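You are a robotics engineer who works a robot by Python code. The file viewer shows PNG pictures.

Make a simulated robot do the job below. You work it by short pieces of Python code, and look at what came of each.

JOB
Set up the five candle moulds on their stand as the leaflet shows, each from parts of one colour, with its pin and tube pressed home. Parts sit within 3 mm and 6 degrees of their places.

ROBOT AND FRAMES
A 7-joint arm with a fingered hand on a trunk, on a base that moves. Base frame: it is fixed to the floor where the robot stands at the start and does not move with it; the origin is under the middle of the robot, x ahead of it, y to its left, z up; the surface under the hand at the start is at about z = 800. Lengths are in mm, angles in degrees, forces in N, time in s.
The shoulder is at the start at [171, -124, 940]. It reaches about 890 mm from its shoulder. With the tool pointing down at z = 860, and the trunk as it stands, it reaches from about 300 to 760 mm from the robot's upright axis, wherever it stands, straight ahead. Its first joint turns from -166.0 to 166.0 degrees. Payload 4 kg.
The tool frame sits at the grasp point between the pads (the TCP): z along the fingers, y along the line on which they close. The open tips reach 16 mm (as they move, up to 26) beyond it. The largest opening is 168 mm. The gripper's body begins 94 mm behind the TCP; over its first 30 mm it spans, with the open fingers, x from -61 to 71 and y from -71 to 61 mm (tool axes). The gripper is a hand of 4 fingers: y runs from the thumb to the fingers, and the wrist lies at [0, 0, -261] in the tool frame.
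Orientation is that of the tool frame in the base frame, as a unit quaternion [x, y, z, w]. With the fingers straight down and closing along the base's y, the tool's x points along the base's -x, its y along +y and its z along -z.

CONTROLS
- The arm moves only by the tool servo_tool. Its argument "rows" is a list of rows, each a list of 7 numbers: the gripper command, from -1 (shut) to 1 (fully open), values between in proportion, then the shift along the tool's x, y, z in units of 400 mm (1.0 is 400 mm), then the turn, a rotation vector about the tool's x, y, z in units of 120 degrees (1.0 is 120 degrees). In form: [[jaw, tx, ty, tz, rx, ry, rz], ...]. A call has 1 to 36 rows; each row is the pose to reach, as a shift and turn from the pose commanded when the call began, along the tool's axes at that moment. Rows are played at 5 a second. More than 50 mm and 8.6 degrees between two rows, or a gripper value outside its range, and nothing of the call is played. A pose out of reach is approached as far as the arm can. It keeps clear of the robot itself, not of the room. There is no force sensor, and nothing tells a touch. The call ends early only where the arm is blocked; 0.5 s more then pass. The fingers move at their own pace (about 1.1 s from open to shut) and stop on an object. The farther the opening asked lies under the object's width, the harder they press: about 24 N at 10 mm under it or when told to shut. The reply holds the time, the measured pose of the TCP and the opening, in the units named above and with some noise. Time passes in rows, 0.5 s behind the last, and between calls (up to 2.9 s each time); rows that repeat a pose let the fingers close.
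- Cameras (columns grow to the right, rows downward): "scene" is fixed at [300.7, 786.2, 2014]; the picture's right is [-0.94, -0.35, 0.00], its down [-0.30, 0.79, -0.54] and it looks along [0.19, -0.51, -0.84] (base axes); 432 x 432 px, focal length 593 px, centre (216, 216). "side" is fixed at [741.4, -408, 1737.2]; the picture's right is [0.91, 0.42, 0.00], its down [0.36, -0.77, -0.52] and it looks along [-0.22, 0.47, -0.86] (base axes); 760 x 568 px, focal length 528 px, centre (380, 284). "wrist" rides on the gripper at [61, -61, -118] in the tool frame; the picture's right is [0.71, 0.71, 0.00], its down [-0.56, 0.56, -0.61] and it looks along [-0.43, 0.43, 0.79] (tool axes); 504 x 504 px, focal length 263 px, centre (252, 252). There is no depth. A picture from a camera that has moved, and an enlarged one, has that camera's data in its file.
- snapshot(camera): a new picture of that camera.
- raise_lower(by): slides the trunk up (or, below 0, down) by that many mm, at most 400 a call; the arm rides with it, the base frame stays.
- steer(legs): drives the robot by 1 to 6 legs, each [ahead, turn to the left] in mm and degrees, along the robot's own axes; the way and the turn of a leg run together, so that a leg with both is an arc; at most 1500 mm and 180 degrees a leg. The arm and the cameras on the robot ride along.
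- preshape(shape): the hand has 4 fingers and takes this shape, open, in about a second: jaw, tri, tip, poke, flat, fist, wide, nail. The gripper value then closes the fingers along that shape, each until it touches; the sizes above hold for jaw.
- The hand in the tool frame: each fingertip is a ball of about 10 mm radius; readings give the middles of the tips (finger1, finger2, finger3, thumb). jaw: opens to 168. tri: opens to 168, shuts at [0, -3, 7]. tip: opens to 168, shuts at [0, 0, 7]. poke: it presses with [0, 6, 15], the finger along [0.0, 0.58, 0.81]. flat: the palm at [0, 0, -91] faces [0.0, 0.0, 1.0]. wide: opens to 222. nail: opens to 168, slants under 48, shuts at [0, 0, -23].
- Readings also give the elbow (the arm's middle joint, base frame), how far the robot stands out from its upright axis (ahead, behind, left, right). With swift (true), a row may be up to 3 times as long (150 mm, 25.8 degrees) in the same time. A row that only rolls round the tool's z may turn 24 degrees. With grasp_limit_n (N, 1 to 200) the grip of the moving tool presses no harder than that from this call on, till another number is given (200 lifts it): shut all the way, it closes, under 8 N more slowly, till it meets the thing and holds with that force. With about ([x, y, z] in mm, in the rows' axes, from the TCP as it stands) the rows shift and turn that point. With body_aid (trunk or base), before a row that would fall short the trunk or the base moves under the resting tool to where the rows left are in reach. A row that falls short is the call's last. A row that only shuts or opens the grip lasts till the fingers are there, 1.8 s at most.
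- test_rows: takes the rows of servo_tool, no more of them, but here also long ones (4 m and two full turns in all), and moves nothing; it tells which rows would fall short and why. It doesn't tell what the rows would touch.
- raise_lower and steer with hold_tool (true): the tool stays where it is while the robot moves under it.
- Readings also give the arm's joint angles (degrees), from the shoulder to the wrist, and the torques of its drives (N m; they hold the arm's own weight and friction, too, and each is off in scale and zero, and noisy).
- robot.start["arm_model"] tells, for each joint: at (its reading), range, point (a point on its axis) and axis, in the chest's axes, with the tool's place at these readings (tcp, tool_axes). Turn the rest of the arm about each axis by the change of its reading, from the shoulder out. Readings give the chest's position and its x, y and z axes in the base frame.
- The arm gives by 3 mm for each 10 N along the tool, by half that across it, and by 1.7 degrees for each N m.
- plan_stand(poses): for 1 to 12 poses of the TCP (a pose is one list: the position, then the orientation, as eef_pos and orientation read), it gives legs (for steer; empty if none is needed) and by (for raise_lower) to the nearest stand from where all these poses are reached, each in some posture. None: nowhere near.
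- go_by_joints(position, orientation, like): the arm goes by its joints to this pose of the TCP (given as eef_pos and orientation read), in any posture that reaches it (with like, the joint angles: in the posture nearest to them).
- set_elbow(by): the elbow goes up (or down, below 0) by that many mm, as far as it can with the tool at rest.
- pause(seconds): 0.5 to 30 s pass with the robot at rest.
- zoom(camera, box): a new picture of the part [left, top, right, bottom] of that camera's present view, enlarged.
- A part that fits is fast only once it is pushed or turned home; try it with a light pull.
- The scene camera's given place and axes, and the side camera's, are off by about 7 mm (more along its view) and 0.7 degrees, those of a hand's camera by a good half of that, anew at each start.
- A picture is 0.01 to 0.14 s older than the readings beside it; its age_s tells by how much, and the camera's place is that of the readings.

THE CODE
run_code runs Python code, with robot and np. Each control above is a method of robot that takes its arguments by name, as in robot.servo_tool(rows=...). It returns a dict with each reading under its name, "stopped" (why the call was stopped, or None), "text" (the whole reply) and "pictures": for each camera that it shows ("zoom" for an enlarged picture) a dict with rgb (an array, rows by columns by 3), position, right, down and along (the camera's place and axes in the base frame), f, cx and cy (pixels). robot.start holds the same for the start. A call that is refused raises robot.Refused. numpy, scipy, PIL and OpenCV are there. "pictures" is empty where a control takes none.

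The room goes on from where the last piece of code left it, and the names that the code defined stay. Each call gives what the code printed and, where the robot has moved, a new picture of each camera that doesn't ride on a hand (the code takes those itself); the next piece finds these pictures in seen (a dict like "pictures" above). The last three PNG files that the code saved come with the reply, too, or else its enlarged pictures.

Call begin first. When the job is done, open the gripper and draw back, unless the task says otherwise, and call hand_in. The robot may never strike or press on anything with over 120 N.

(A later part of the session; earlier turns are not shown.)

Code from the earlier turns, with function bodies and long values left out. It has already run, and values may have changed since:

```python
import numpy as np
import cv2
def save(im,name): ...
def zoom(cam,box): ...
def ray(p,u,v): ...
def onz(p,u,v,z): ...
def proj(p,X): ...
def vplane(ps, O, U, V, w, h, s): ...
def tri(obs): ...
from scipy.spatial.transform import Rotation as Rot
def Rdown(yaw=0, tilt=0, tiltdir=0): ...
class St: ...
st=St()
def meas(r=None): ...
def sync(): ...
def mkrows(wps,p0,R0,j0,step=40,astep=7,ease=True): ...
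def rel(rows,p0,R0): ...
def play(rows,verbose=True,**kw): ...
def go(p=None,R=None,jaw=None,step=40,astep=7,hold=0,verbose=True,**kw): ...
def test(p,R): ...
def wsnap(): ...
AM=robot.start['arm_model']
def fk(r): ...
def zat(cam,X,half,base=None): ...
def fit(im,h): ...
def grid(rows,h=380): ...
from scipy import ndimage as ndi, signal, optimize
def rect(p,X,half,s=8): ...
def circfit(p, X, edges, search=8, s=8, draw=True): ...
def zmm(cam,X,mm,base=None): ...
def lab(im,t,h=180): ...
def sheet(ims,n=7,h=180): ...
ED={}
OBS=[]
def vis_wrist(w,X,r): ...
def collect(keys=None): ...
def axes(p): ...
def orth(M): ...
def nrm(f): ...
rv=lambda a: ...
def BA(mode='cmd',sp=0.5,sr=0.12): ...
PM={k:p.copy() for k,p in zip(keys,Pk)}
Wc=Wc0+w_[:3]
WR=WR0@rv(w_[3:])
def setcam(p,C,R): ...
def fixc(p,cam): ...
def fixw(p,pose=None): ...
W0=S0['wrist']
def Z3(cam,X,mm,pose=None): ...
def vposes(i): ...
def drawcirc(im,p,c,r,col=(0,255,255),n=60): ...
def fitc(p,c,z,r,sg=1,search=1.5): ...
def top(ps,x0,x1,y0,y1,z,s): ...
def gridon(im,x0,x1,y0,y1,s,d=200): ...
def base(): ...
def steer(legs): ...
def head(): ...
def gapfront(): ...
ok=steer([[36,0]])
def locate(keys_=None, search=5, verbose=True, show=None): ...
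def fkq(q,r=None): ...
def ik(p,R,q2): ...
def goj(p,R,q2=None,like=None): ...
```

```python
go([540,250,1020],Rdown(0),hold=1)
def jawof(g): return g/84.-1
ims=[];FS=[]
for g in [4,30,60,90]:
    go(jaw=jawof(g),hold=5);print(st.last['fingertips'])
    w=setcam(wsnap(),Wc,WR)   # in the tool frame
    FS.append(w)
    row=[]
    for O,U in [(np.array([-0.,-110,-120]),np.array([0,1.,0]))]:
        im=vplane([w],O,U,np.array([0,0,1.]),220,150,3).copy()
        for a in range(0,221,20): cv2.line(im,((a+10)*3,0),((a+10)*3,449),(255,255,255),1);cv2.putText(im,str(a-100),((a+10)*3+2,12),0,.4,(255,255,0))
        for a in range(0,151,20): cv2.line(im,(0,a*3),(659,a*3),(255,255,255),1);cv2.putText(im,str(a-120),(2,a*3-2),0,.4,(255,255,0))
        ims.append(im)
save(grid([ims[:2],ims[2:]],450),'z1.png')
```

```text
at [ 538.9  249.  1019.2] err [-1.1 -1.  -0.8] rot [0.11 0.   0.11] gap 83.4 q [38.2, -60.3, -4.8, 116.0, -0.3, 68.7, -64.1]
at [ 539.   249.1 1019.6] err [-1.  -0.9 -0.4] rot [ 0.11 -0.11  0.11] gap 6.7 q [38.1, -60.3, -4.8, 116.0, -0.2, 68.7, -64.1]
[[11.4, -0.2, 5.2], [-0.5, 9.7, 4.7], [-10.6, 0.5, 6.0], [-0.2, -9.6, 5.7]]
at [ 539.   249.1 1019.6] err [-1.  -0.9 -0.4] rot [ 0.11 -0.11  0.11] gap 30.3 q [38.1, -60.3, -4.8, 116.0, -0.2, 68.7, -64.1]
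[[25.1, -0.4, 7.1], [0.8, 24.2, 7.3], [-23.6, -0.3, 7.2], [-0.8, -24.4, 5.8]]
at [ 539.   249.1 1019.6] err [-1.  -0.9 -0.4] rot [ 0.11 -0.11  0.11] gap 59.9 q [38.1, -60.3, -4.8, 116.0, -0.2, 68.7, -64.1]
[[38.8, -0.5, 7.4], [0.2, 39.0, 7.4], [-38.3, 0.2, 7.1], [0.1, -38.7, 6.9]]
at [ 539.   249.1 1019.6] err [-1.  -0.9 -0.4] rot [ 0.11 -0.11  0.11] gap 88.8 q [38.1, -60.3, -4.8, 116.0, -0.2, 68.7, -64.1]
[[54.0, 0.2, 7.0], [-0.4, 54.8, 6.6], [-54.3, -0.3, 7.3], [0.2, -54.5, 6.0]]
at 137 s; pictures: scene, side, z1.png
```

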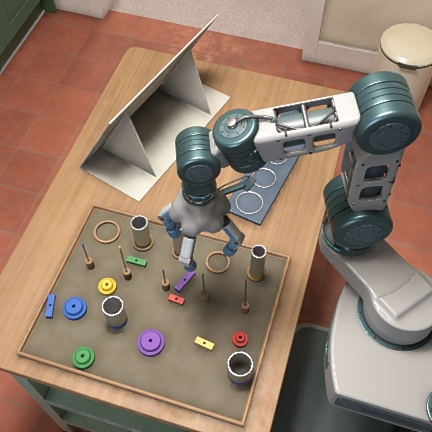

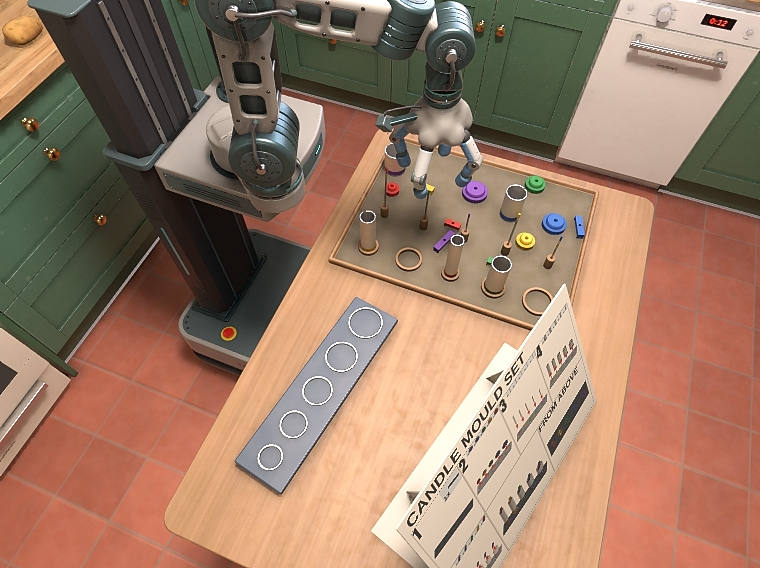

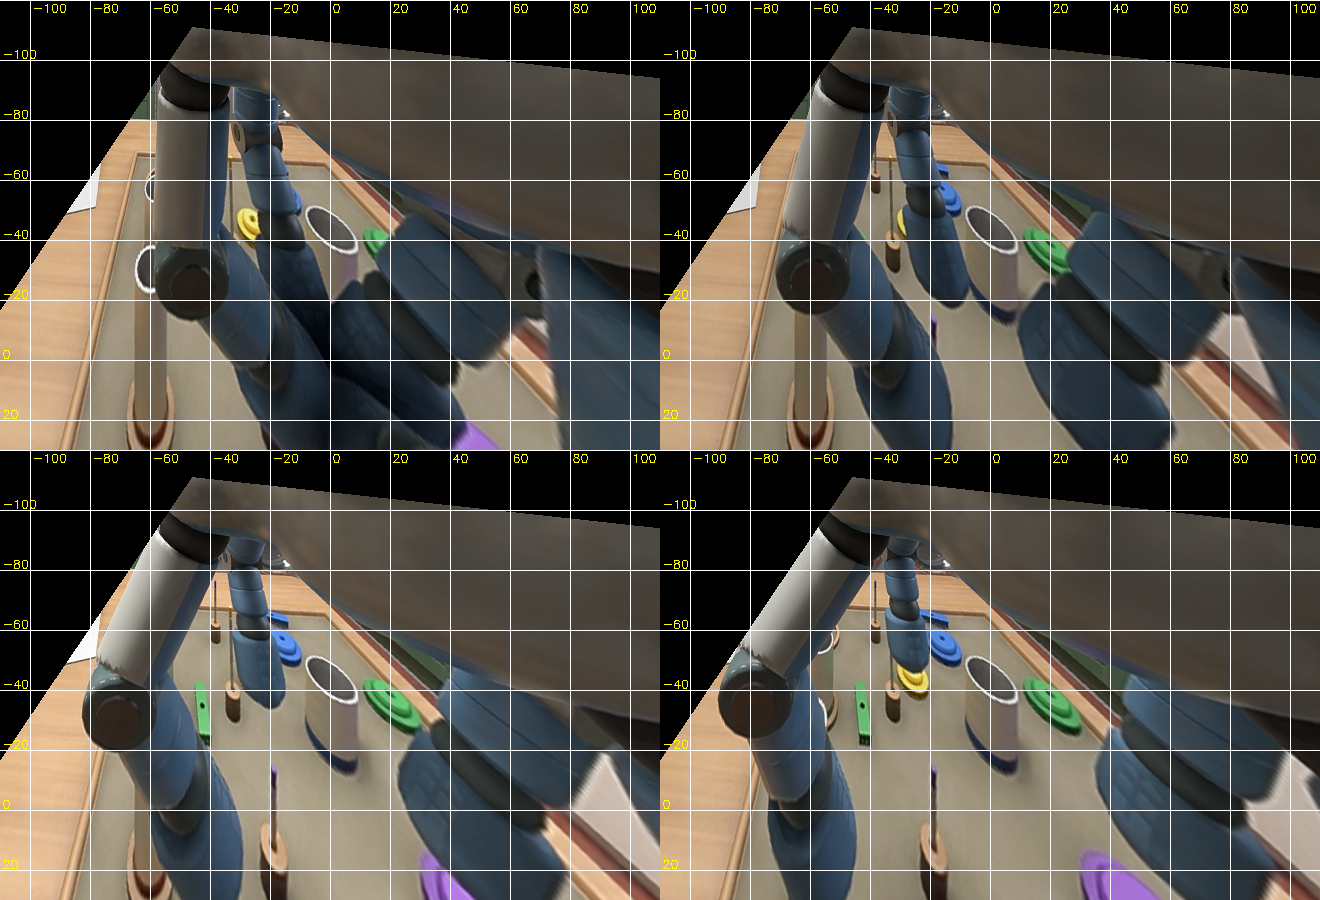

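```python
go([450,-60,1040],Rdown(0),jaw=jawof(70),hold=1)
def tick(im,d=50):
    im=im.copy()
    for a in range(0,im.shape[1],d): cv2.line(im,(a,0),(a,6),(255,255,0),1);cv2.putText(im,str(a),(a+1,16),0,.35,(255,255,0))
    for a in range(d,im.shape[0],d): cv2.line(im,(0,a),(6,a),(255,255,0),1);cv2.putText(im,str(a),(8,a+4),0,.35,(255,255,0))
    return im
Q=[Z3('side',[845,530,810],40),Z3('scene',[845,530,810],40),Z3('side',[362,497,810],40),Z3('scene',[362,497,810],40)]
save(np.vstack([np.hstack([Q[0]['rgb'],np.pad(Q[1]['rgb'],((0,136),(0,0),(0,0)))]),np.hstack([Q[2]['rgb'],np.pad(Q[3]['rgb'],((0,136),(0,0),(0,0)))])]),'z1.png')
z=Z3('wrist',PM['ring_p'],45);im=z['rgb'].copy()
drawcirc(im,z,PM['ring_p'],31,(0,255,255));drawcirc(im,z,PM['ring_p']-[0,0,5],31,(255,0,255));
save(fit(im,900),'z2.png')
```

```text
at [ 450.1  -60.8 1040.9] err [ 0.1 -0.8  0.9] rot [ 0.23 -0.11  0.11] gap 71.3 q [75.9, -47.9, -7.3, 114.2, -0.7, 73.1, -113.8]
at 139 s; pictures: scene, side, z1.png, z2.png
```

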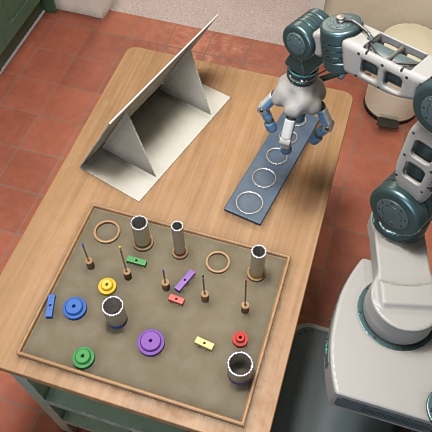

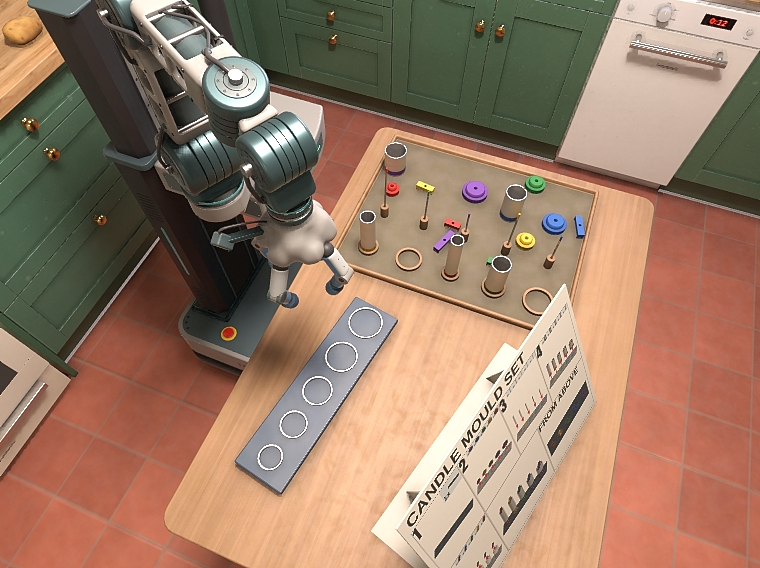

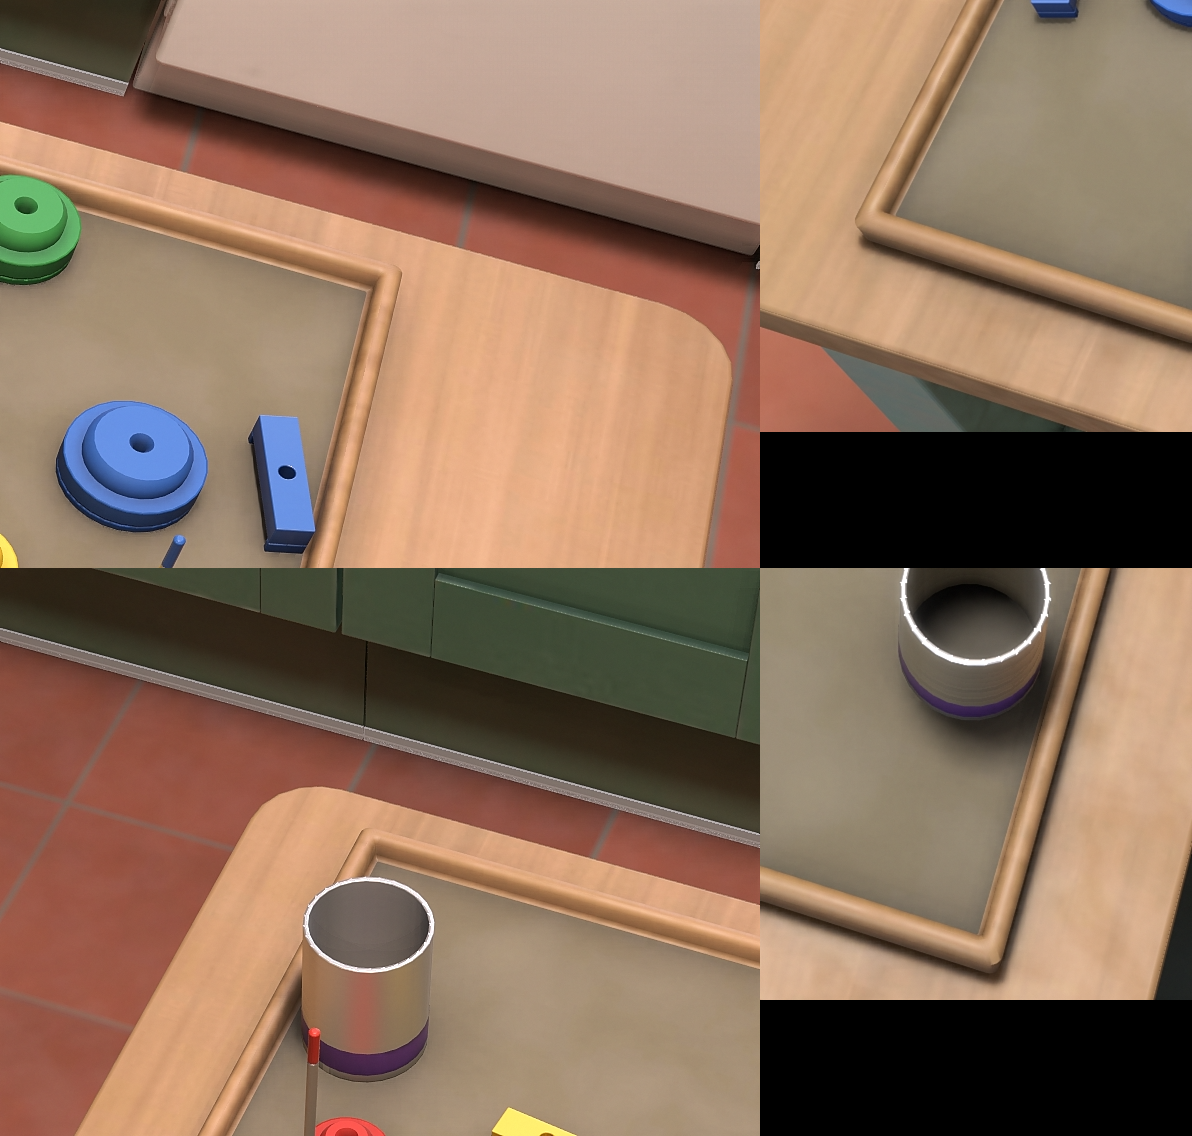

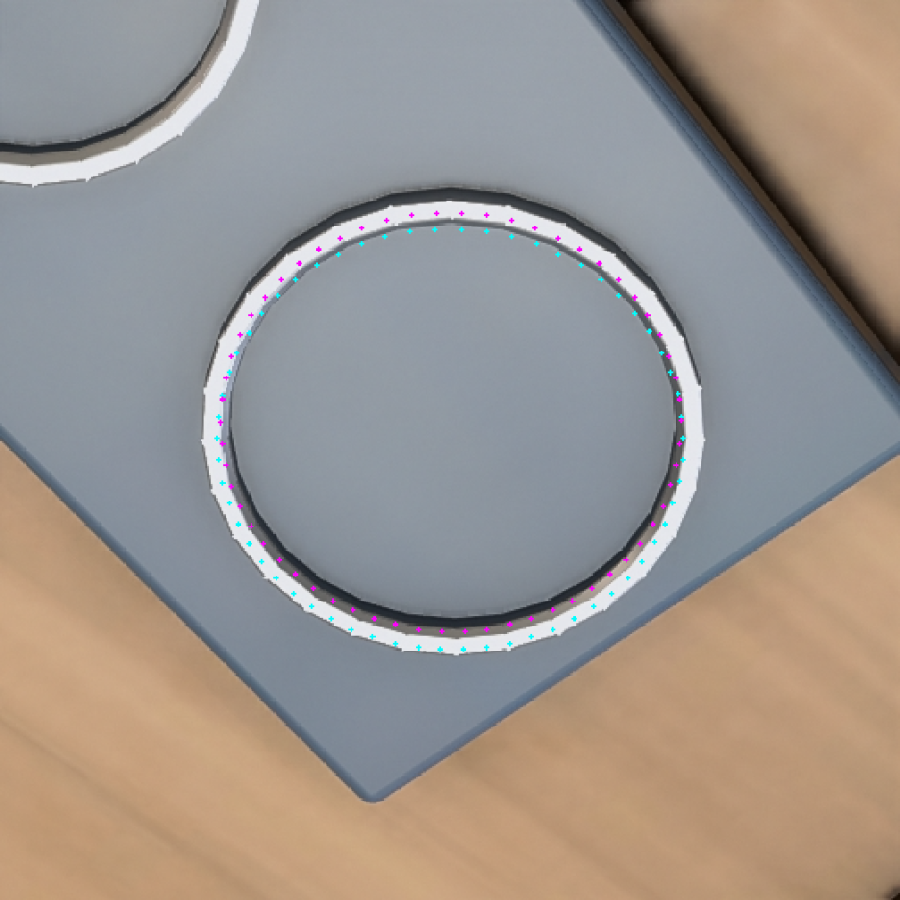

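```python
x,n=locate()
print(tri([(Q[0],386,273),(Q[1],877-760,221)]),onz(Q[0],366,293,806.4))
print(tri([(Q[2],372,839-568),(Q[3],991-760,951-568)]),onz(Q[2],378,862-568,806.4))
pose=(st.p+x[:3],rv(x[3:])@st.R)
z=Z3('wrist',PM['ring_p'],45,pose);im=z['rgb'].copy()
drawcirc(im,z,PM['ring_p'],31,(0,255,255));drawcirc(im,z,PM['ring_p']-[0,0,5],30,(255,0,255));drawcirc(im,z,PM['ring_p']-[0,0,5],33.4,(255,0,0));
save(fit(im,900),'z2.png')
```

```text
locate n=3 d [ 0.35 -0.26  0.61  0.13 -0.23  0.21] maxres 0.004758416403102884
(array([844.66, 532.76, 813.19]), [0.9, 0.9]) [841.69 526.96 806.4 ]
(array([356.51, 499.69, 812.69]), [0.6, 0.6]) [362.23 495.01 806.4 ]
at 139 s; pictures: z2.png
```

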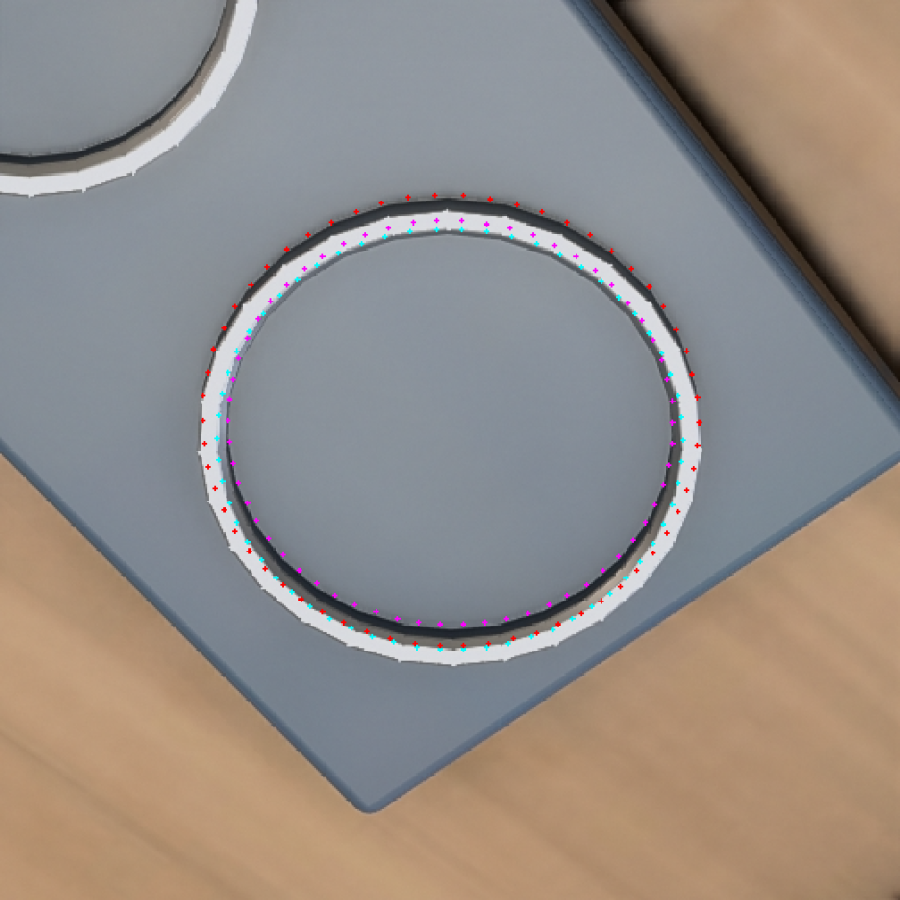

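```python
FL=806.4;STZ=814.7;COL='rygbp';IX={c:i for i,c in enumerate(COL)}
BRANG={'r':-0.5,'y':-3.8,'g':4.5,'b':-90+21.3,'p':90-16.0}   # long axis azimuth
OB={}
def cyl(c,r,z0,z1): return ('cyl',np.array(c[:2],float),r,z0,z1)
def cap(a,b,r): return ('cap',np.array(a,float),np.array(b,float),r)
def box(c,ang,hx,hy,z0,z1): return ('box',np.array(c[:2],float),np.radians(ang),hx,hy,z0,z1)
for c,i in IX.items():
    OB['base_'+c]=[cyl(PM['base_'+c],17.4+3*i,FL,FL+10),cyl(PM['base_'+c],10+3*i,FL,FL+20)]
    OB['tube_'+c]=[cyl(PM['tube_'+c],12.8+3*i,FL,PM['tube_'+c][2])]
    OB['pin_'+c]=[cap(PM['hold_'+c],PM['pin_'+c],2.2)]
    OB['hold_'+c]=[cyl(PM['hold_'+c],9,FL,836.6)]
    OB['br_'+c]=[box(PM['br_'+c],BRANG[c],17+3*i,7,FL,FL+14)]
    OB['ring_'+c]=[cyl(PM['ring_'+c],21.4+3*i,800,819.5)]
OB['wr']=[cyl(PM['tube_r'],20,FL,814.5),cyl(PM['tube_y'],23,FL,814.5),cyl(PM['tube_g'],26,FL,814.5),cyl(PM['wring1'],29,FL,814.5),cyl([807,198],32,FL,814.5)]
cs=[[357,499.7],[845.5,532.5],[871.5,143],[383,110]]
OB['rim']=[cap(cs[i]+[809.5],cs[(i+1)%4]+[809.5],5.5) for i in range(4)]
OB['leaf']=[cap([818,72,1070],[729,-332,1070],6),cap([818,72,1070],[964,41,803],6),cap([790,-10,1040],[770,-10,803],8),cap([745,-250,1040],[720,-250,803],8)]
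def sdist(o,P):
    if o[0]=='cyl':
        a=np.hypot(*(P[:,:2]-o[1]).T)-o[2];b=np.maximum(P[:,2]-o[4],o[3]-P[:,2])
        return np.hypot(np.maximum(a,0),np.maximum(b,0))+np.minimum(np.maximum(a,b),0)
    if o[0]=='cap':
        d=o[2]-o[1];t=np.clip((P-o[1])@d/(d@d),0,1);return np.linalg.norm(P-o[1]-t[:,None]*d,axis=1)-o[3]
    d=P[:,:2]-o[1];c,s=np.cos(o[2]),np.sin(o[2])
    q=np.stack([np.abs(d@[c,s])-o[3],np.abs(d@[-s,c])-o[4],np.maximum(P[:,2]-o[6],o[5]-P[:,2])],1)
    return np.linalg.norm(np.maximum(q,0),axis=1)+np.minimum(q.max(1),0)
def finger(rt,zt):
    B=np.array([45,-97.5]);T=np.array([rt,zt]);d=np.linalg.norm(T-B);L1,L2=57,59
    d=min(d,L1+L2-1e-3);a=(L1**2-L2**2+d*d)/(2*d);h=np.sqrt(max(L1**2-a*a,0));u=(T-B)/np.linalg.norm(T-B)
    K=B+a*u+h*np.array([u[1],-u[0]])
    pts=[(B+(K-B)*t,12) for t in np.linspace(0,1,9)]+[(K+(T-K)*t,10.5) for t in np.linspace(0.1,0.9,9)]+[(T,10)]
    return pts
def handpts(gap,shape='jaw',gapx=None):
    P=[];R=[];N=[]
    for nme,d in [('f1',(1,0)),('f2',(0,1)),('f3',(-1,0)),('th',(0,-1))]:
        if d[0] and shape!='jaw': fp=finger(124.2,-13)
        else: fp=finger(9.5+(gapx if (d[0] and gapx is not None) else gap)/2,7)
        for (r_,z_),rad in fp: P.append([d[0]*r_,d[1]*r_,z_]);R.append(rad);N.append(nme)
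    for z_ in (-101,-115,-135):
        for rr_ in (0,16,32,47):
            for a in np.linspace(0,2*np.pi,24,endpoint=False): P.append([rr_*np.cos(a),rr_*np.sin(a),z_]);R.append(10);N.append('palm')
    for t in np.linspace(0,1,5): P.append(np.array([63,-63,-126])*(1-t)+np.array([30,-30,-165])*t);R.append(22);N.append('cam')
    for z_ in (-170,-200,-230,-261): P.append([0,0,z_]);R.append(55);N.append('wrist')
    return np.array(P,float),np.array(R,float),N
def clear(p,R,gap,shape='jaw',skip=(),gapx=None,sweep=(0,15,30,50,80)):
    P,rad,N=handpts(gap,shape,gapx);best=(1e9,)
    W=np.array(p)+P@R.T
    W=np.concatenate([W+[0,0,s] for s in sweep]);rad=np.tile(rad,len(sweep))
    for k,os in OB.items():
        if k in skip: continue
        for o in os:
            d=sdist(o,W)-rad;i=d.argmin()
            if d[i]<best[0]: best=(round(float(d[i]),1),k,N[i%len(N)])
    return best
for c in COL:
    k='base_'+c;p=np.r_[PM[k][:2],FL+18]
    print(k,[(y,)+clear(p,Rdown(y),35+6*IX[c]+8,skip=[k]) for y in range(-100,101,10)])
```

```text
base_r [(-100, -2.6, 'tube_p', 'f1'), (-90, -11.0, 'tube_p', 'f1'), (-80, -17.3, 'tube_p', 'f1'), (-70, -19.5, 'tube_p', 'f1'), (-60, -15.6, 'tube_p', 'f1'), (-50, -10.2, 'tube_p', 'f1'), (-40, 0.3, 'tube_p', 'f1'), (-30, 11.0, 'tube_p', 'f1'), (-20, 8.2, 'tube_p', 'f2'), (-10, -2.6, 'tube_p', 'f2'), (0, -11.0, 'tube_p', 'f2'), (10, -17.3, 'tube_p', 'f2'), (20, -19.5, 'tube_p', 'f2'), (30, -15.6, 'tube_p', 'f2'), (40, -10.2, 'tube_p', 'f2'), (50, -10.2, 'pin_r', 'cam'), (60, -16.3, 'pin_r', 'cam'), (70, -8.0, 'pin_r', 'cam'), (80, -2.6, 'tube_p', 'f3'), (90, -11.0, 'tube_p', 'f3'), (100, -17.3, 'tube_p', 'f3')]
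base_y [(-100, -4.7, 'pin_y', 'palm'), (-90, -5.7, 'pin_y', 'palm'), (-80, -6.6, 'pin_y', 'palm'), (-70, -4.7, 'pin_y', 'palm'), (-60, -10.8, 'tube_b', 'f1'), (-50, -16.1, 'tube_b', 'f1'), (-40, -13.4, 'tube_b', 'f1'), (-30, -10.7, 'pin_y', 'th'), (-20, -6.6, 'pin_y', 'palm'), (-10, -4.7, 'pin_y', 'palm'), (0, -5.7, 'pin_y', 'palm'), (10, -6.6, 'pin_y', 'palm'), (20, -4.7, 'pin_y', 'palm'), (30, -10.8, 'tube_b', 'f2'), (40, -16.1, 'tube_b', 'f2'), (50, -13.4, 'tube_b', 'f2'), (60, -10.7, 'pin_y', 'f1'), (70, -6.6, 'pin_y', 'palm'), (80, -4.7, 'pin_y', 'palm'), (90, -5.7, 'pin_y', 'palm'), (100, -6.6, 'pin_y', 'palm')]
base_g [(-100, -5.4, 'rim', 'f1'), (-90, -4.7, 'rim', 'f1'), (-80, -4.8, 'rim', 'f1'), (-70, -5.6, 'rim', 'f1'), (-60, -6.8, 'rim', 'f1'), (-50, -7.6, 'rim', 'f1'), (-40, -7.1, 'rim', 'f2'), (-30, -7.5, 'rim', 'f2'), (-20, -6.5, 'rim', 'f2'), (-10, -5.4, 'rim', 'f2'), (0, -4.7, 'rim', 'f2'), (10, -4.8, 'rim', 'f2'), (20, -5.6, 'rim', 'f2'), (30, -6.8, 'rim', 'f2'), (40, -7.6, 'rim', 'f2'), (50, -7.1, 'rim', 'f3'), (60, -7.5, 'rim', 'f3'), (70, -6.5, 'rim', 'f3'), (80, -5.4, 'rim', 'f3'), (90, -4.7, 'rim', 'f3'), (100, -4.8, 'rim', 'f3')]
base_b [(-100, -0.3, 'br_b', 'f2'), (-90, -3.4, 'br_b', 'f2'), (-80, -5.4, 'br_b', 'f2'), (-70, -6.1, 'br_b', 'f2'), (-60, -5.7, 'br_b', 'f2'), (-50, -4.1, 'br_b', 'f2'), (-40, -1.2, 'br_b', 'f2'), (-30, 3.9, 'br_b', 'f2'), (-20, 3.9, 'br_b', 'f3'), (-10, -0.3, 'br_b', 'f3'), (0, -3.4, 'br_b', 'f3'), (10, -5.4, 'br_b', 'f3'), (20, -6.1, 'br_b', 'f3'), (30, -5.7, 'br_b', 'f3'), (40, -4.1, 'br_b', 'f3'), (50, -1.2, 'br_b', 'f3'), (60, 3.9, 'br_b', 'f3'), (70, 3.9, 'br_b', 'th'), (80, -0.3, 'br_b', 'th'), (90, -3.4, 'br_b', 'th'), (100, -5.4, 'br_b', 'th')]
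base_p [(-100, -7.8, 'tube_b', 'f2'), (-90, -1.5, 'tube_b', 'f2'), (-80, 8.6, 'tube_b', 'f2'), (-70, 20.2, 'tube_b', 'f2'), (-60, 32.2, 'tube_b', 'f2'), (-50, 21.8, 'tube_b', 'f3'), (-40, 10.1, 'tube_b', 'f3'), (-30, -0.3, 'tube_b', 'f3'), (-20, -7.3, 'tube_b', 'f3'), (-10, -7.8, 'tube_b', 'f3'), (0, -1.5, 'tube_b', 'f3'), (10, 8.6, 'tube_b', 'f3'), (20, 20.2, 'tube_b', 'f3'), (30, 32.2, 'tube_b', 'f3'), (40, 21.8, 'tube_b', 'th'), (50, 10.1, 'tube_b', 'th'), (60, -0.3, 'tube_b', 'th'), (70, -7.3, 'tube_b', 'th'), (80, -7.8, 'tube_b', 'th'), (90, -1.5, 'tube_b', 'th'), (100, 8.6, 'tube_b', 'th')]
at 139 s; pictures: none, as the robot has not moved
```

```python
def reloc(g=1.0,**kw):
    x,n=locate(**kw)
    if n>=4:
        st.p=st.p+g*x[:3];st.R=rv(g*x[3:])@st.R
    return x,n
def aim(k,X=None,edges=None,search=4,pose=None):
    X=PM[k] if X is None else np.array(X,float);edges=edges or ED[k]
    z=Z3('wrist',X,max(e[0] for e in edges)+12,pose);f=circfit(z,X,edges,search=search)
    print('aim',k,f['X'],'d',(f['X']-X)[:2],'r',f['r'],'score %.2f'%f['score']);return f
def views(X,mm=60,name='z1.png',wmm=None):
    ims=[Z3('wrist',X,wmm or mm)['rgb'],Z3('side',X,mm)['rgb'],Z3('scene',X,mm)['rgb']]
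    save(grid([ims],500),name)
k='base_p';R=Rdown(30)
go(np.r_[PM[k][:2],1020],R,jaw=jawof(70),hold=1)
reloc()
go(np.r_[PM[k][:2],900],R,hold=1,step=25)
locate();f=aim(k)
views(PM[k],80)
```

```text
at [ 595.6  412.6 1020.8] err [ 1.46 -0.19  0.8 ] rot [-0.22 -0.06 -0.34] gap 71.4 q [21.8, -58.0, 15.4, 91.2, 0.6, 73.3, -80.3]
locate n=4 d [-0.46 -0.15  0.02 -0.15 -0.18 -0.23] maxres 0.02621860225875013
at [595.  410.5 899.7] err [ 0.86 -2.29 -0.3 ] rot [0.19 0.17 0.38] gap 71.4 q [26.6, -63.2, 26.9, 100.0, -0.5, 53.2, -79.5]
locate n=2 d [-0.52 -0.91 -0.14  0.03 -0.07  0.35] maxres 0.004651709282513809
aim base_p [594.6  413.72 826.58] d [0.46 0.94] r [4.39] score 0.75
at 145 s; pictures: scene, side, z1.png
```

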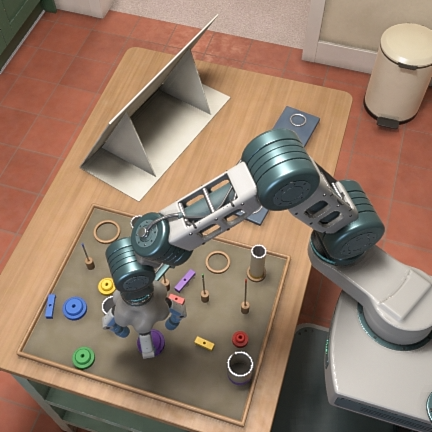

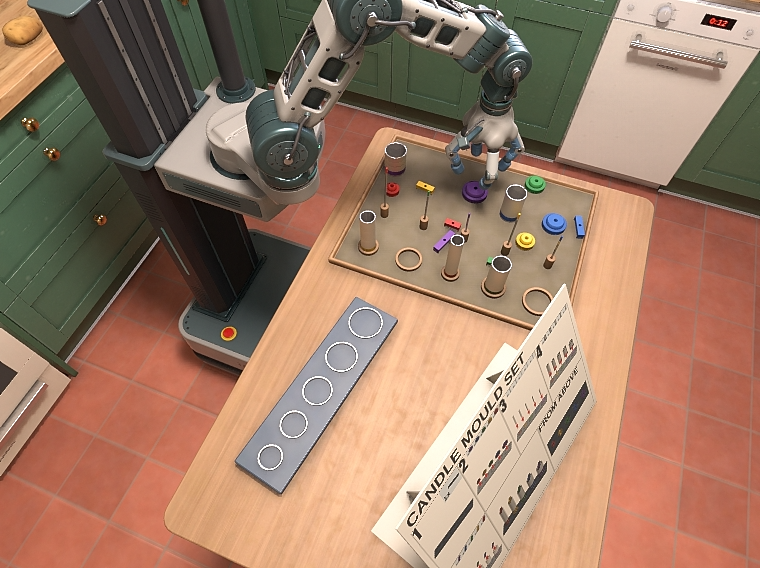

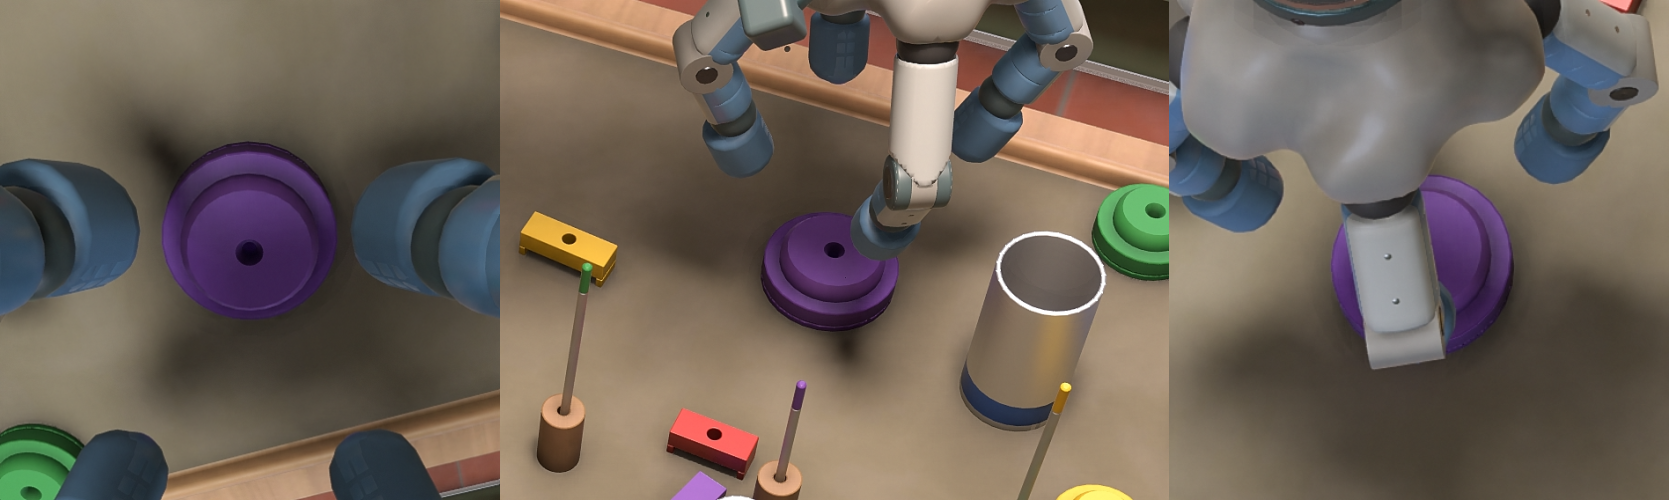

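```python
go(np.r_[f['X'][:2],836],step=15,hold=1);print(st.last['joint torques'])
f=aim(k)
go(np.r_[f['X'][:2],824.4],step=5,hold=1);print(st.last['joint torques'],st.last['fingertips'])
f=aim(k)
views(PM[k],60,'z1.png')
go(jaw=jawof(45),hold=6,grasp_limit_n=10);print(st.last['joint torques'],st.last['fingertips'])
f=aim(k)
views(PM[k],60,'z2.png')
```

```text
at [596.2 415.2 836.7] err [1.6  1.48 0.7 ] rot [0.19 0.17 0.38] gap 71.4 q [26.1, -63.0, 34.9, 101.8, -0.4, 43.4, -79.3]
[0.42, -0.03, -13.83, -4.98, 0.13, -0.04, 0.0]
aim base_p [594.79 410.87 826.58] d [ 0.65 -1.91] r [4.26] score 0.76
at [592.9 411.  823.5] err [-1.89  0.13 -0.9 ] rot [0.22 0.06 0.38] gap 71.4 q [26.4, -63.1, 36.2, 102.5, -0.4, 41.3, -79.5]
[0.21, -0.02, -13.71, -4.67, 0.06, -0.04, 0.01] [[45.4, -0.7, 6.6], [-0.4, 44.7, 6.4], [-45.2, -1.1, 6.2], [0.5, -44.9, 5.7]]
aim base_p [596.14 411.49 826.58] d [ 1.99 -1.3 ] r [4.36] score 0.77
at [592.8 410.9 823.4] err [-1.99  0.03 -1.  ] rot [0.19 0.17 0.38] gap 55.7 q [26.3, -63.1, 36.2, 102.5, -0.4, 41.3, -79.5]
[0.3, 0.15, -14.04, -4.9, 0.0, -0.03, -0.03] [[34.1, 0.3, 5.4], [0.3, 34.8, 6.2], [-35.5, -0.5, 6.1], [0.2, -34.6, 6.1]]
aim base_p [595.65 412.6  826.58] d [ 1.51 -0.18] r [4.4] score 0.75
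at 150 s; pictures: scene, side, z1.png, z2.png
```

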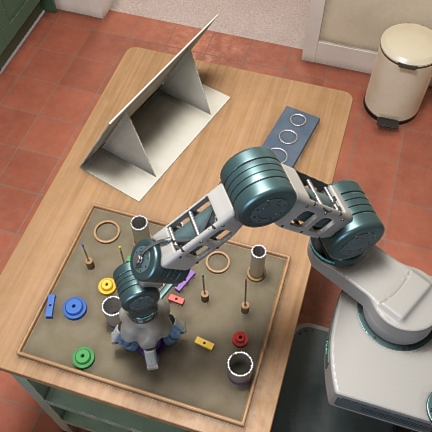

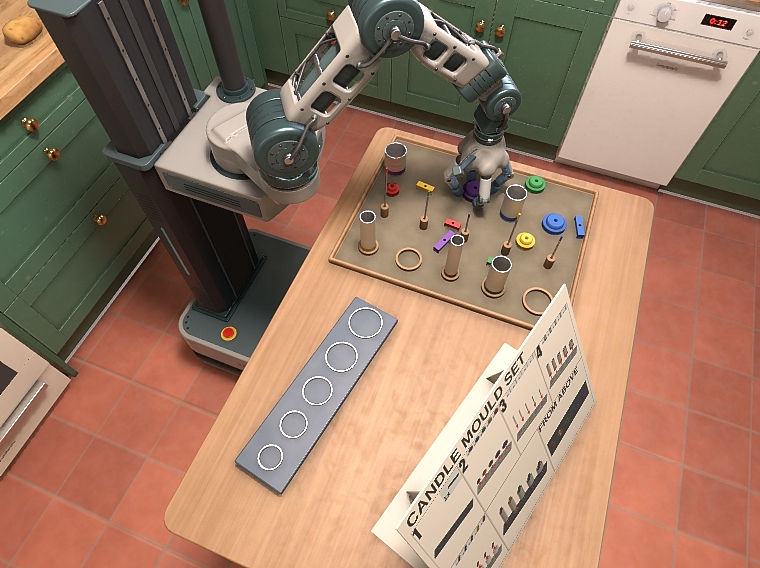

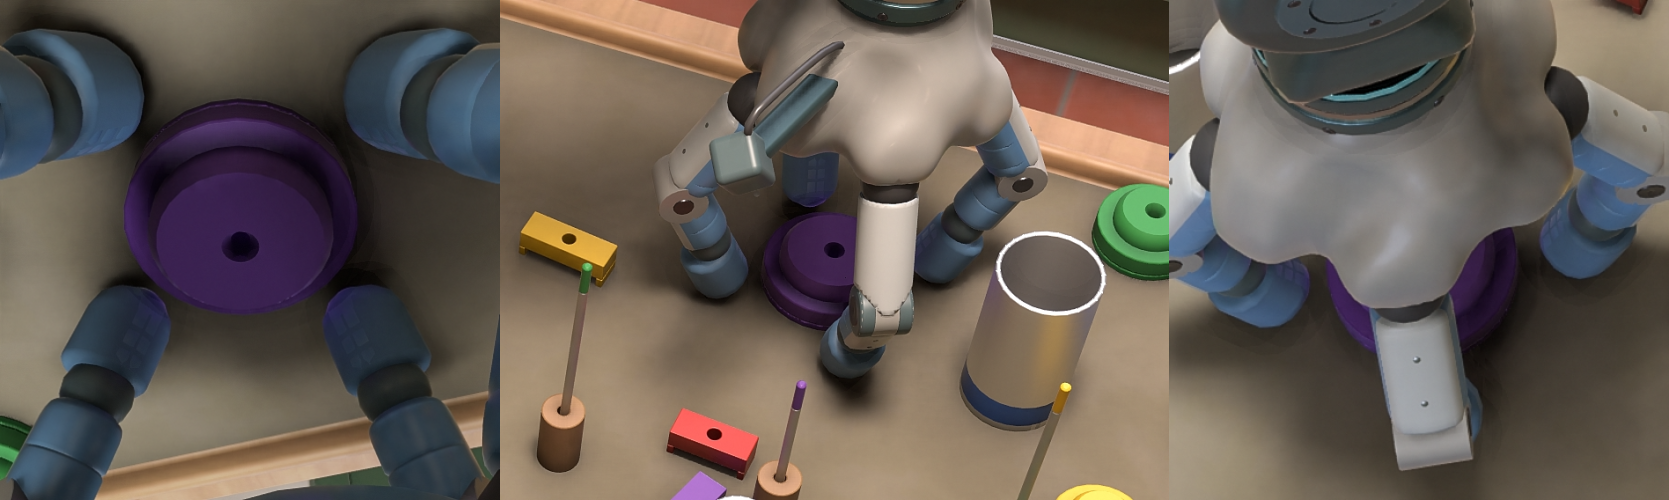

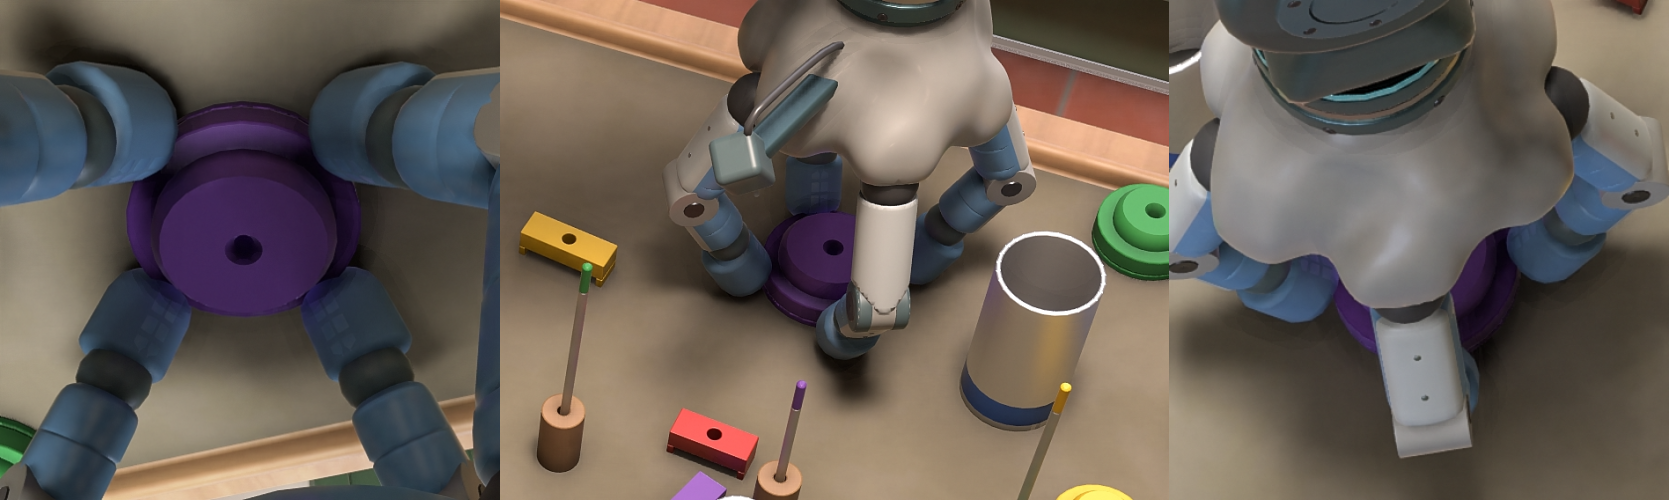

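```python
def wtool(X,mm):
    # zoom of the wrist camera in tool coordinates
    w=setcam(W0,Wc,WR);return setcam(zmm('wrist',np.array(X,float),mm,w),Wc,WR)
def balls(im,z,tips,r=10):
    for t in tips:
        t=np.array(t,float);d=t-z['position'];n=d/np.linalg.norm(d);a=np.cross(n,[0,0,1.]);a/=np.linalg.norm(a);b=np.cross(n,a)
        th=np.linspace(0,2*np.pi,40);X=t+r*(np.cos(th)[:,None]*a+np.sin(th)[:,None]*b)
        for u,v in proj(z,X): cv2.circle(im,(int(u),int(v)),1,(255,255,0),-1)
z=wtool([0,0,7],55);im0=z['rgb'].copy();balls(im0,z,st.last['fingertips'])
go(st.p+[0,0,12],step=4,hold=1);print(st.last['fingertips'])
z=wtool([0,0,7],55);im=z['rgb'].copy();balls(im,z,st.last['fingertips'])
save(grid([[im0,im]],700),'z1.png')
f=aim(k,X=PM[k]+[0,0,12]);print(f['X']-st.p)
views(PM[k],60,'z2.png')
```

```text
at [595.  411.  836.6] err [0.21 0.13 0.2 ] rot [0.19 0.17 0.38] gap 55.7 q [26.2, -62.9, 34.6, 102.3, -0.4, 43.2, -79.7]
[[34.1, 0.3, 5.4], [0.3, 34.8, 6.2], [-35.5, -0.5, 6.1], [0.2, -34.6, 6.1]]
aim base_p [595.65 412.6  838.58] d [ 1.51 -0.19] r [4.41] score 0.76
[0.86 1.72 2.18]
at 151 s; pictures: scene, side, z1.png, z2.png
```

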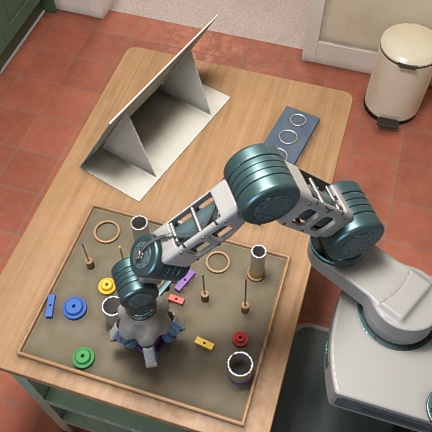

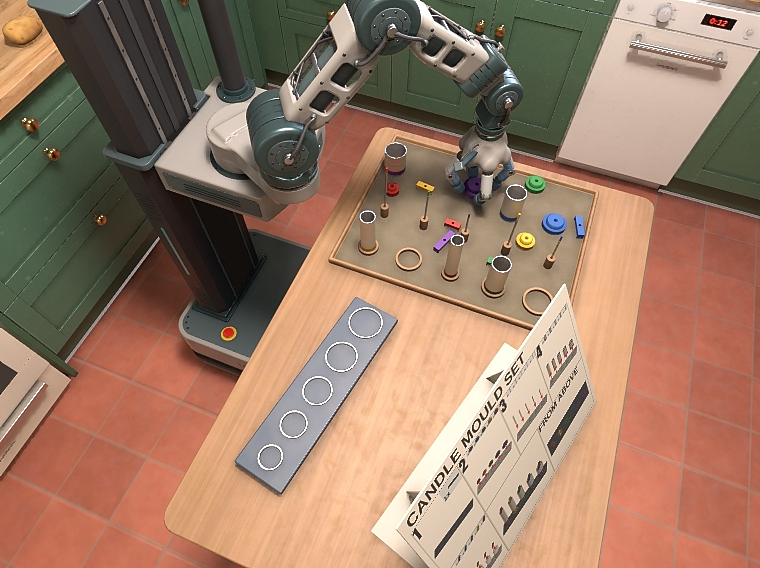

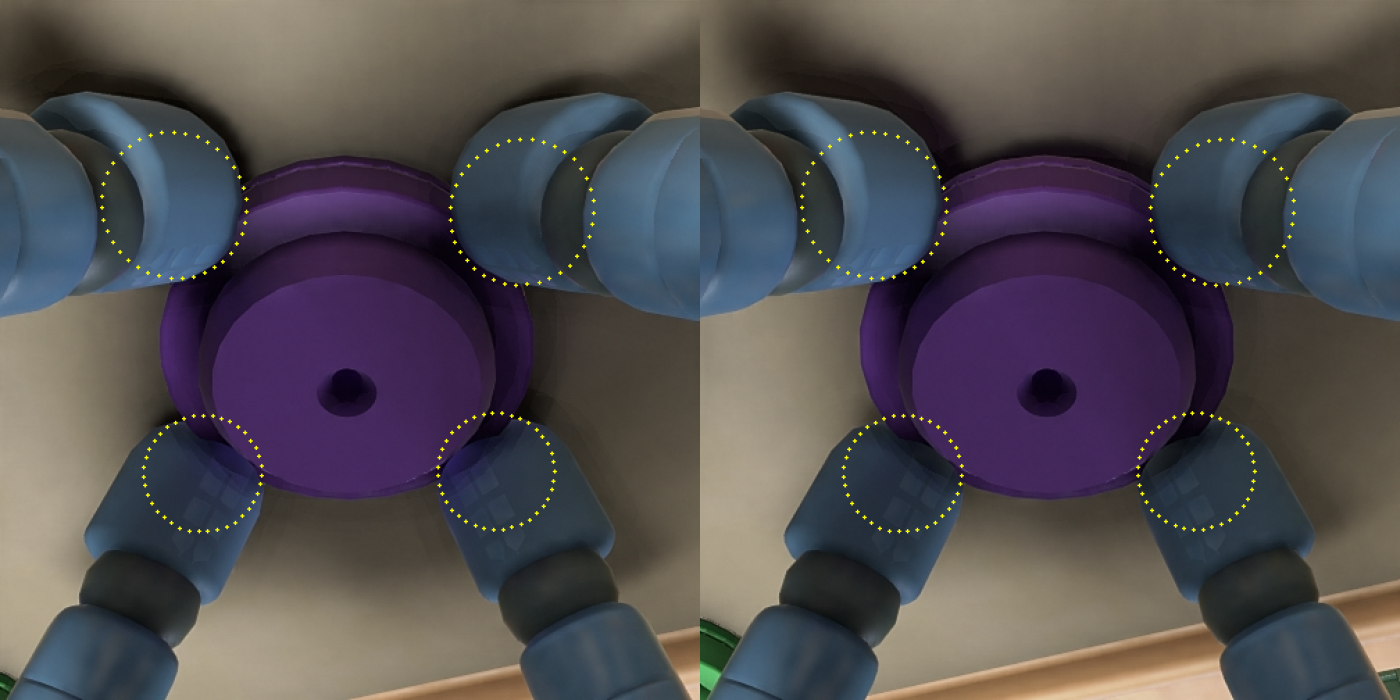

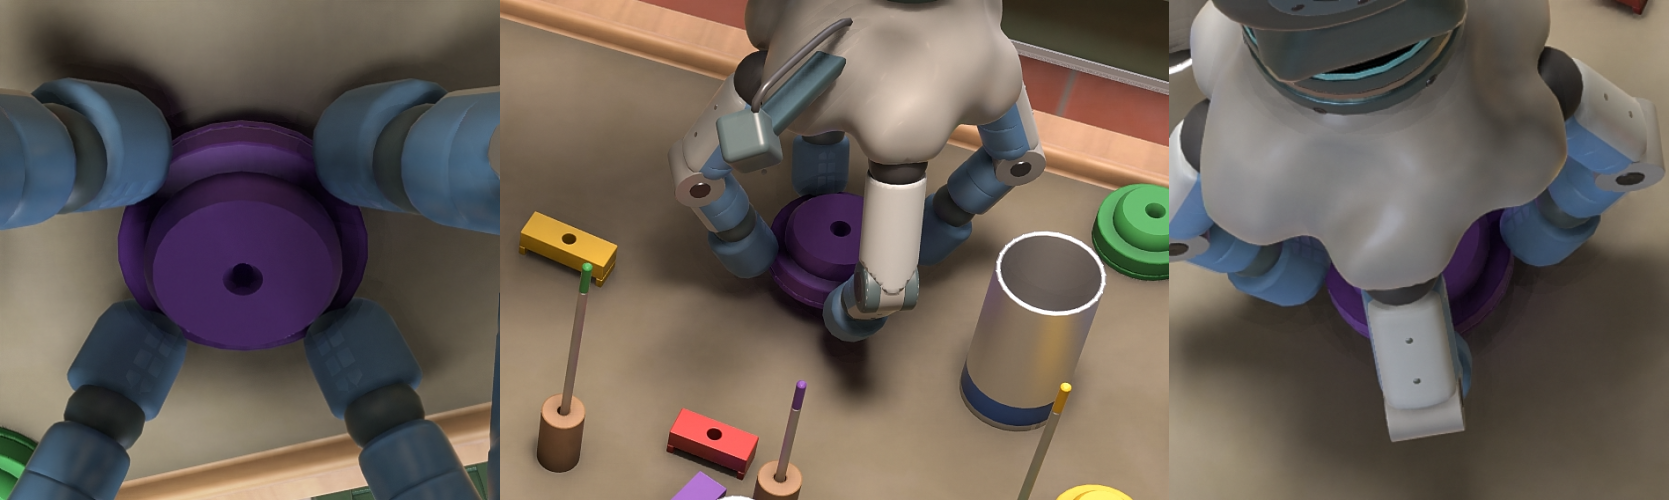

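```python
import inspect
def circfit(p,X,edges,search=8,s=8,fixr=False,chan=None,win=0.8):
    R=max(e[0] for e in edges);half=R+search+2
    im=rect(p,X,half,s);n=im.shape[0]
    chan=chan or ('max' if len(edges)==1 else 'min')
    g=np.log(im.astype(np.float32).max(2)+10) if chan=='max' else np.log(im.astype(np.float32).min(2)+10)
    gy=ndi.gaussian_filter(g,0.25*s,order=(1,0));gx=ndi.gaussian_filter(g,0.25*s,order=(0,1))
    m=np.hypot(gx,gy);k=1/(m+0.06/s*2)
    K=int((R+1.5)*s);yy,xx=np.mgrid[-K:K+1,-K:K+1];rr=np.hypot(xx,yy)+1e-6
    w=sum((sg or 1)*np.exp(-0.5*((rr-r*s)/(0.25*s))**2) for r,sg in edges);w/=np.abs(w).sum()
    if edges[0][1]==0:
        c2=(gx*gx-gy*gy)*k*k;s2=2*gx*gy*k*k
        sc=signal.fftconvolve(c2,w*(xx*xx-yy*yy)/rr**2,'same')+signal.fftconvolve(s2,w*2*xx*yy/rr**2,'same')
    else:
        sc=signal.fftconvolve(gx*k,(w*xx/rr)[::-1,::-1],'same')+signal.fftconvolve(gy*k,(w*yy/rr)[::-1,::-1],'same')
    Y,Xx=np.mgrid[:n,:n];sc[np.hypot(Y-(n-1)/2,Xx-(n-1)/2)>search*s]=-1
    cy,cx=np.unravel_index(sc.argmax(),sc.shape);score=sc.max()
    th=np.linspace(0,2*np.pi,120,endpoint=False);c=np.array([cx,cy],float);rad=[e[0]*s for e in edges];pts=[]
    for it in range(2):
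        pts=[]
        for (r,sg),rd in zip(edges,rad):
            t=rd+np.linspace(-win,win,33)*s
            px=c[0]+np.cos(th)[:,None]*t;py=c[1]+np.sin(th)[:,None]*t
            ax=ndi.map_coordinates(gx,[py,px],order=1);ay=ndi.map_coordinates(gy,[py,px],order=1)
            v=ax*np.cos(th)[:,None]+ay*np.sin(th)[:,None];v=sg*v if sg else np.abs(v)
            i=v.argmax(1);a=np.arange(120)
            ok=(i>0)&(i<32)&(v.max(1)>0.02/s)&(v.max(1)>0.93*np.hypot(ax,ay)[a,i])
            pts.append(np.stack([px[a,i],py[a,i]],1)[ok])
        if min(len(q) for q in pts)<10: score=0;break
        if fixr:
            f=lambda a:np.concatenate([np.hypot(*(q-a[:2]).T)-rad[j] for j,q in enumerate(pts)])
            c=optimize.least_squares(f,c,loss='cauchy',f_scale=0.12*s).x
        else:
            f=lambda a:np.concatenate([np.hypot(*(q-a[:2]).T)-a[2+j] for j,q in enumerate(pts)])
            so=optimize.least_squares(f,np.r_[c,rad],loss='cauchy',f_scale=0.12*s);c=so.x[:2];rad=list(so.x[2:])
    Xc=np.array([X[0]-(c[1]-(n-1)/2)/s,X[1]-(c[0]-(n-1)/2)/s,X[2]])
    im=im.copy();ni=0
    for q,rd in zip(pts,rad):
        for a in q:
            good=abs(np.hypot(*(a-c))-rd)<0.25*s;ni+=good
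            cv2.circle(im,(int(round(a[0])),int(round(a[1]))),max(1,n//250),(0,255,255) if good else (255,0,0),-1)
    return dict(X=Xc,r=np.array(rad)/s,score=score,im=im,uv=proj(p,Xc),p=p,cover=ni/120/len(edges))
# true radii from the calibration views
for k2 in ['ring_'+c for c in COL]+['tube_'+c for c in COL]:
    rs_=[circfit(fixw(v['obs'][k2]['p'],vposes(i)),PM[k2],ED[k2],search=2)['r'] for i,v in enumerate(OBS) if k2 in v['obs'] and v['obs'][k2]['score']>0.6]
    m=np.median(rs_,0);print(k2,m,np.std(rs_,0));ED[k2]=[(m[0],1),(m[1],-1)]
for c in COL:
    k2='base_'+c
    rs_=[circfit(fixw(v['obs'][k2]['p'],vposes(i)),PM[k2],[(7.5+3*IX[c],0)],search=1) for i,v in enumerate(OBS) if k2 in v['obs']]
    print(k2,np.round([a['r'][0] for a in rs_],2),np.round([a['cover'] for a in rs_],1))
go(st.p+[0,0,60],step=20);go([st.p[0],st.p[1],1000])
go(np.r_[PM['ring_p'][:2],1000],Rdown(30))
go(np.r_[PM['ring_p'][:2],865],hold=1,step=25)
views(PM['ring_p']+[0,0,15],70)
```

```text
ring_r [18.81 21.46] [0.   0.03]
ring_y [21.92 24.28] [0.11 0.08]
ring_g [24.85 27.26] [0.03 0.1 ]
ring_b [27.87 30.27] [0.06 0.1 ]
ring_p [30.86 33.33] [0.08 0.07]
tube_r [10.89 12.87] [0.06 0.18]
tube_y [14.   15.73] [0.09 0.11]
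tube_g [16.78 18.79] [0.08 0.17]
tube_b [19.83 22.02] [0.03 0.02]
tube_p [22.92 24.89] [0. 0.]
base_r [8.   8.02 8.01 8.   8.   8.   8.01] [1.  0.9 0.8 1.  1.  1.  1. ]
base_y [11.04 11.   11.   10.98 11.05] [0.9 0.8 0.8 0.8 0.8]
base_g [14. 14. 14. 14.] [1.  0.9 0.9 0.9]
base_b [17.04 17.01 17.01 17.01 17.03] [0.9 0.9 0.9 0.9 0.8]
base_p [19.97 19.96 19.96 19.98 19.95 19.97 19.99 19.95] [0.9 1.  1.  1.  1.  1.  1.  1. ]
at [594.8 412.6 896.6] err [0.01 1.73 0.2 ] rot [0.19 0.17 0.38] gap 55.6 q [25.4, -62.0, 26.7, 100.9, -0.5, 52.4, -79.6]
at [ 593.1  409.7 1000.2] err [-1.69 -1.17  0.2 ] rot [0.22 0.06 0.38] gap 55.9 q [23.0, -58.7, 16.4, 94.1, -0.8, 69.5, -80.0]
at [519.6   3.3 998.4] err [ 1.67  0.06 -1.6 ] rot [0.3  0.2  0.27] gap 54.7 q [67.7, -52.0, 1.1, 113.8, -0.6, 65.4, -131.6]
at [520.8   2.6 864.2] err [ 2.87 -0.64 -0.8 ] rot [0.19 0.17 0.38] gap 54.8 q [67.5, -52.1, 16.8, 124.8, -0.2, 38.7, -131.8]
at 159 s; pictures: scene, side, z1.png
```

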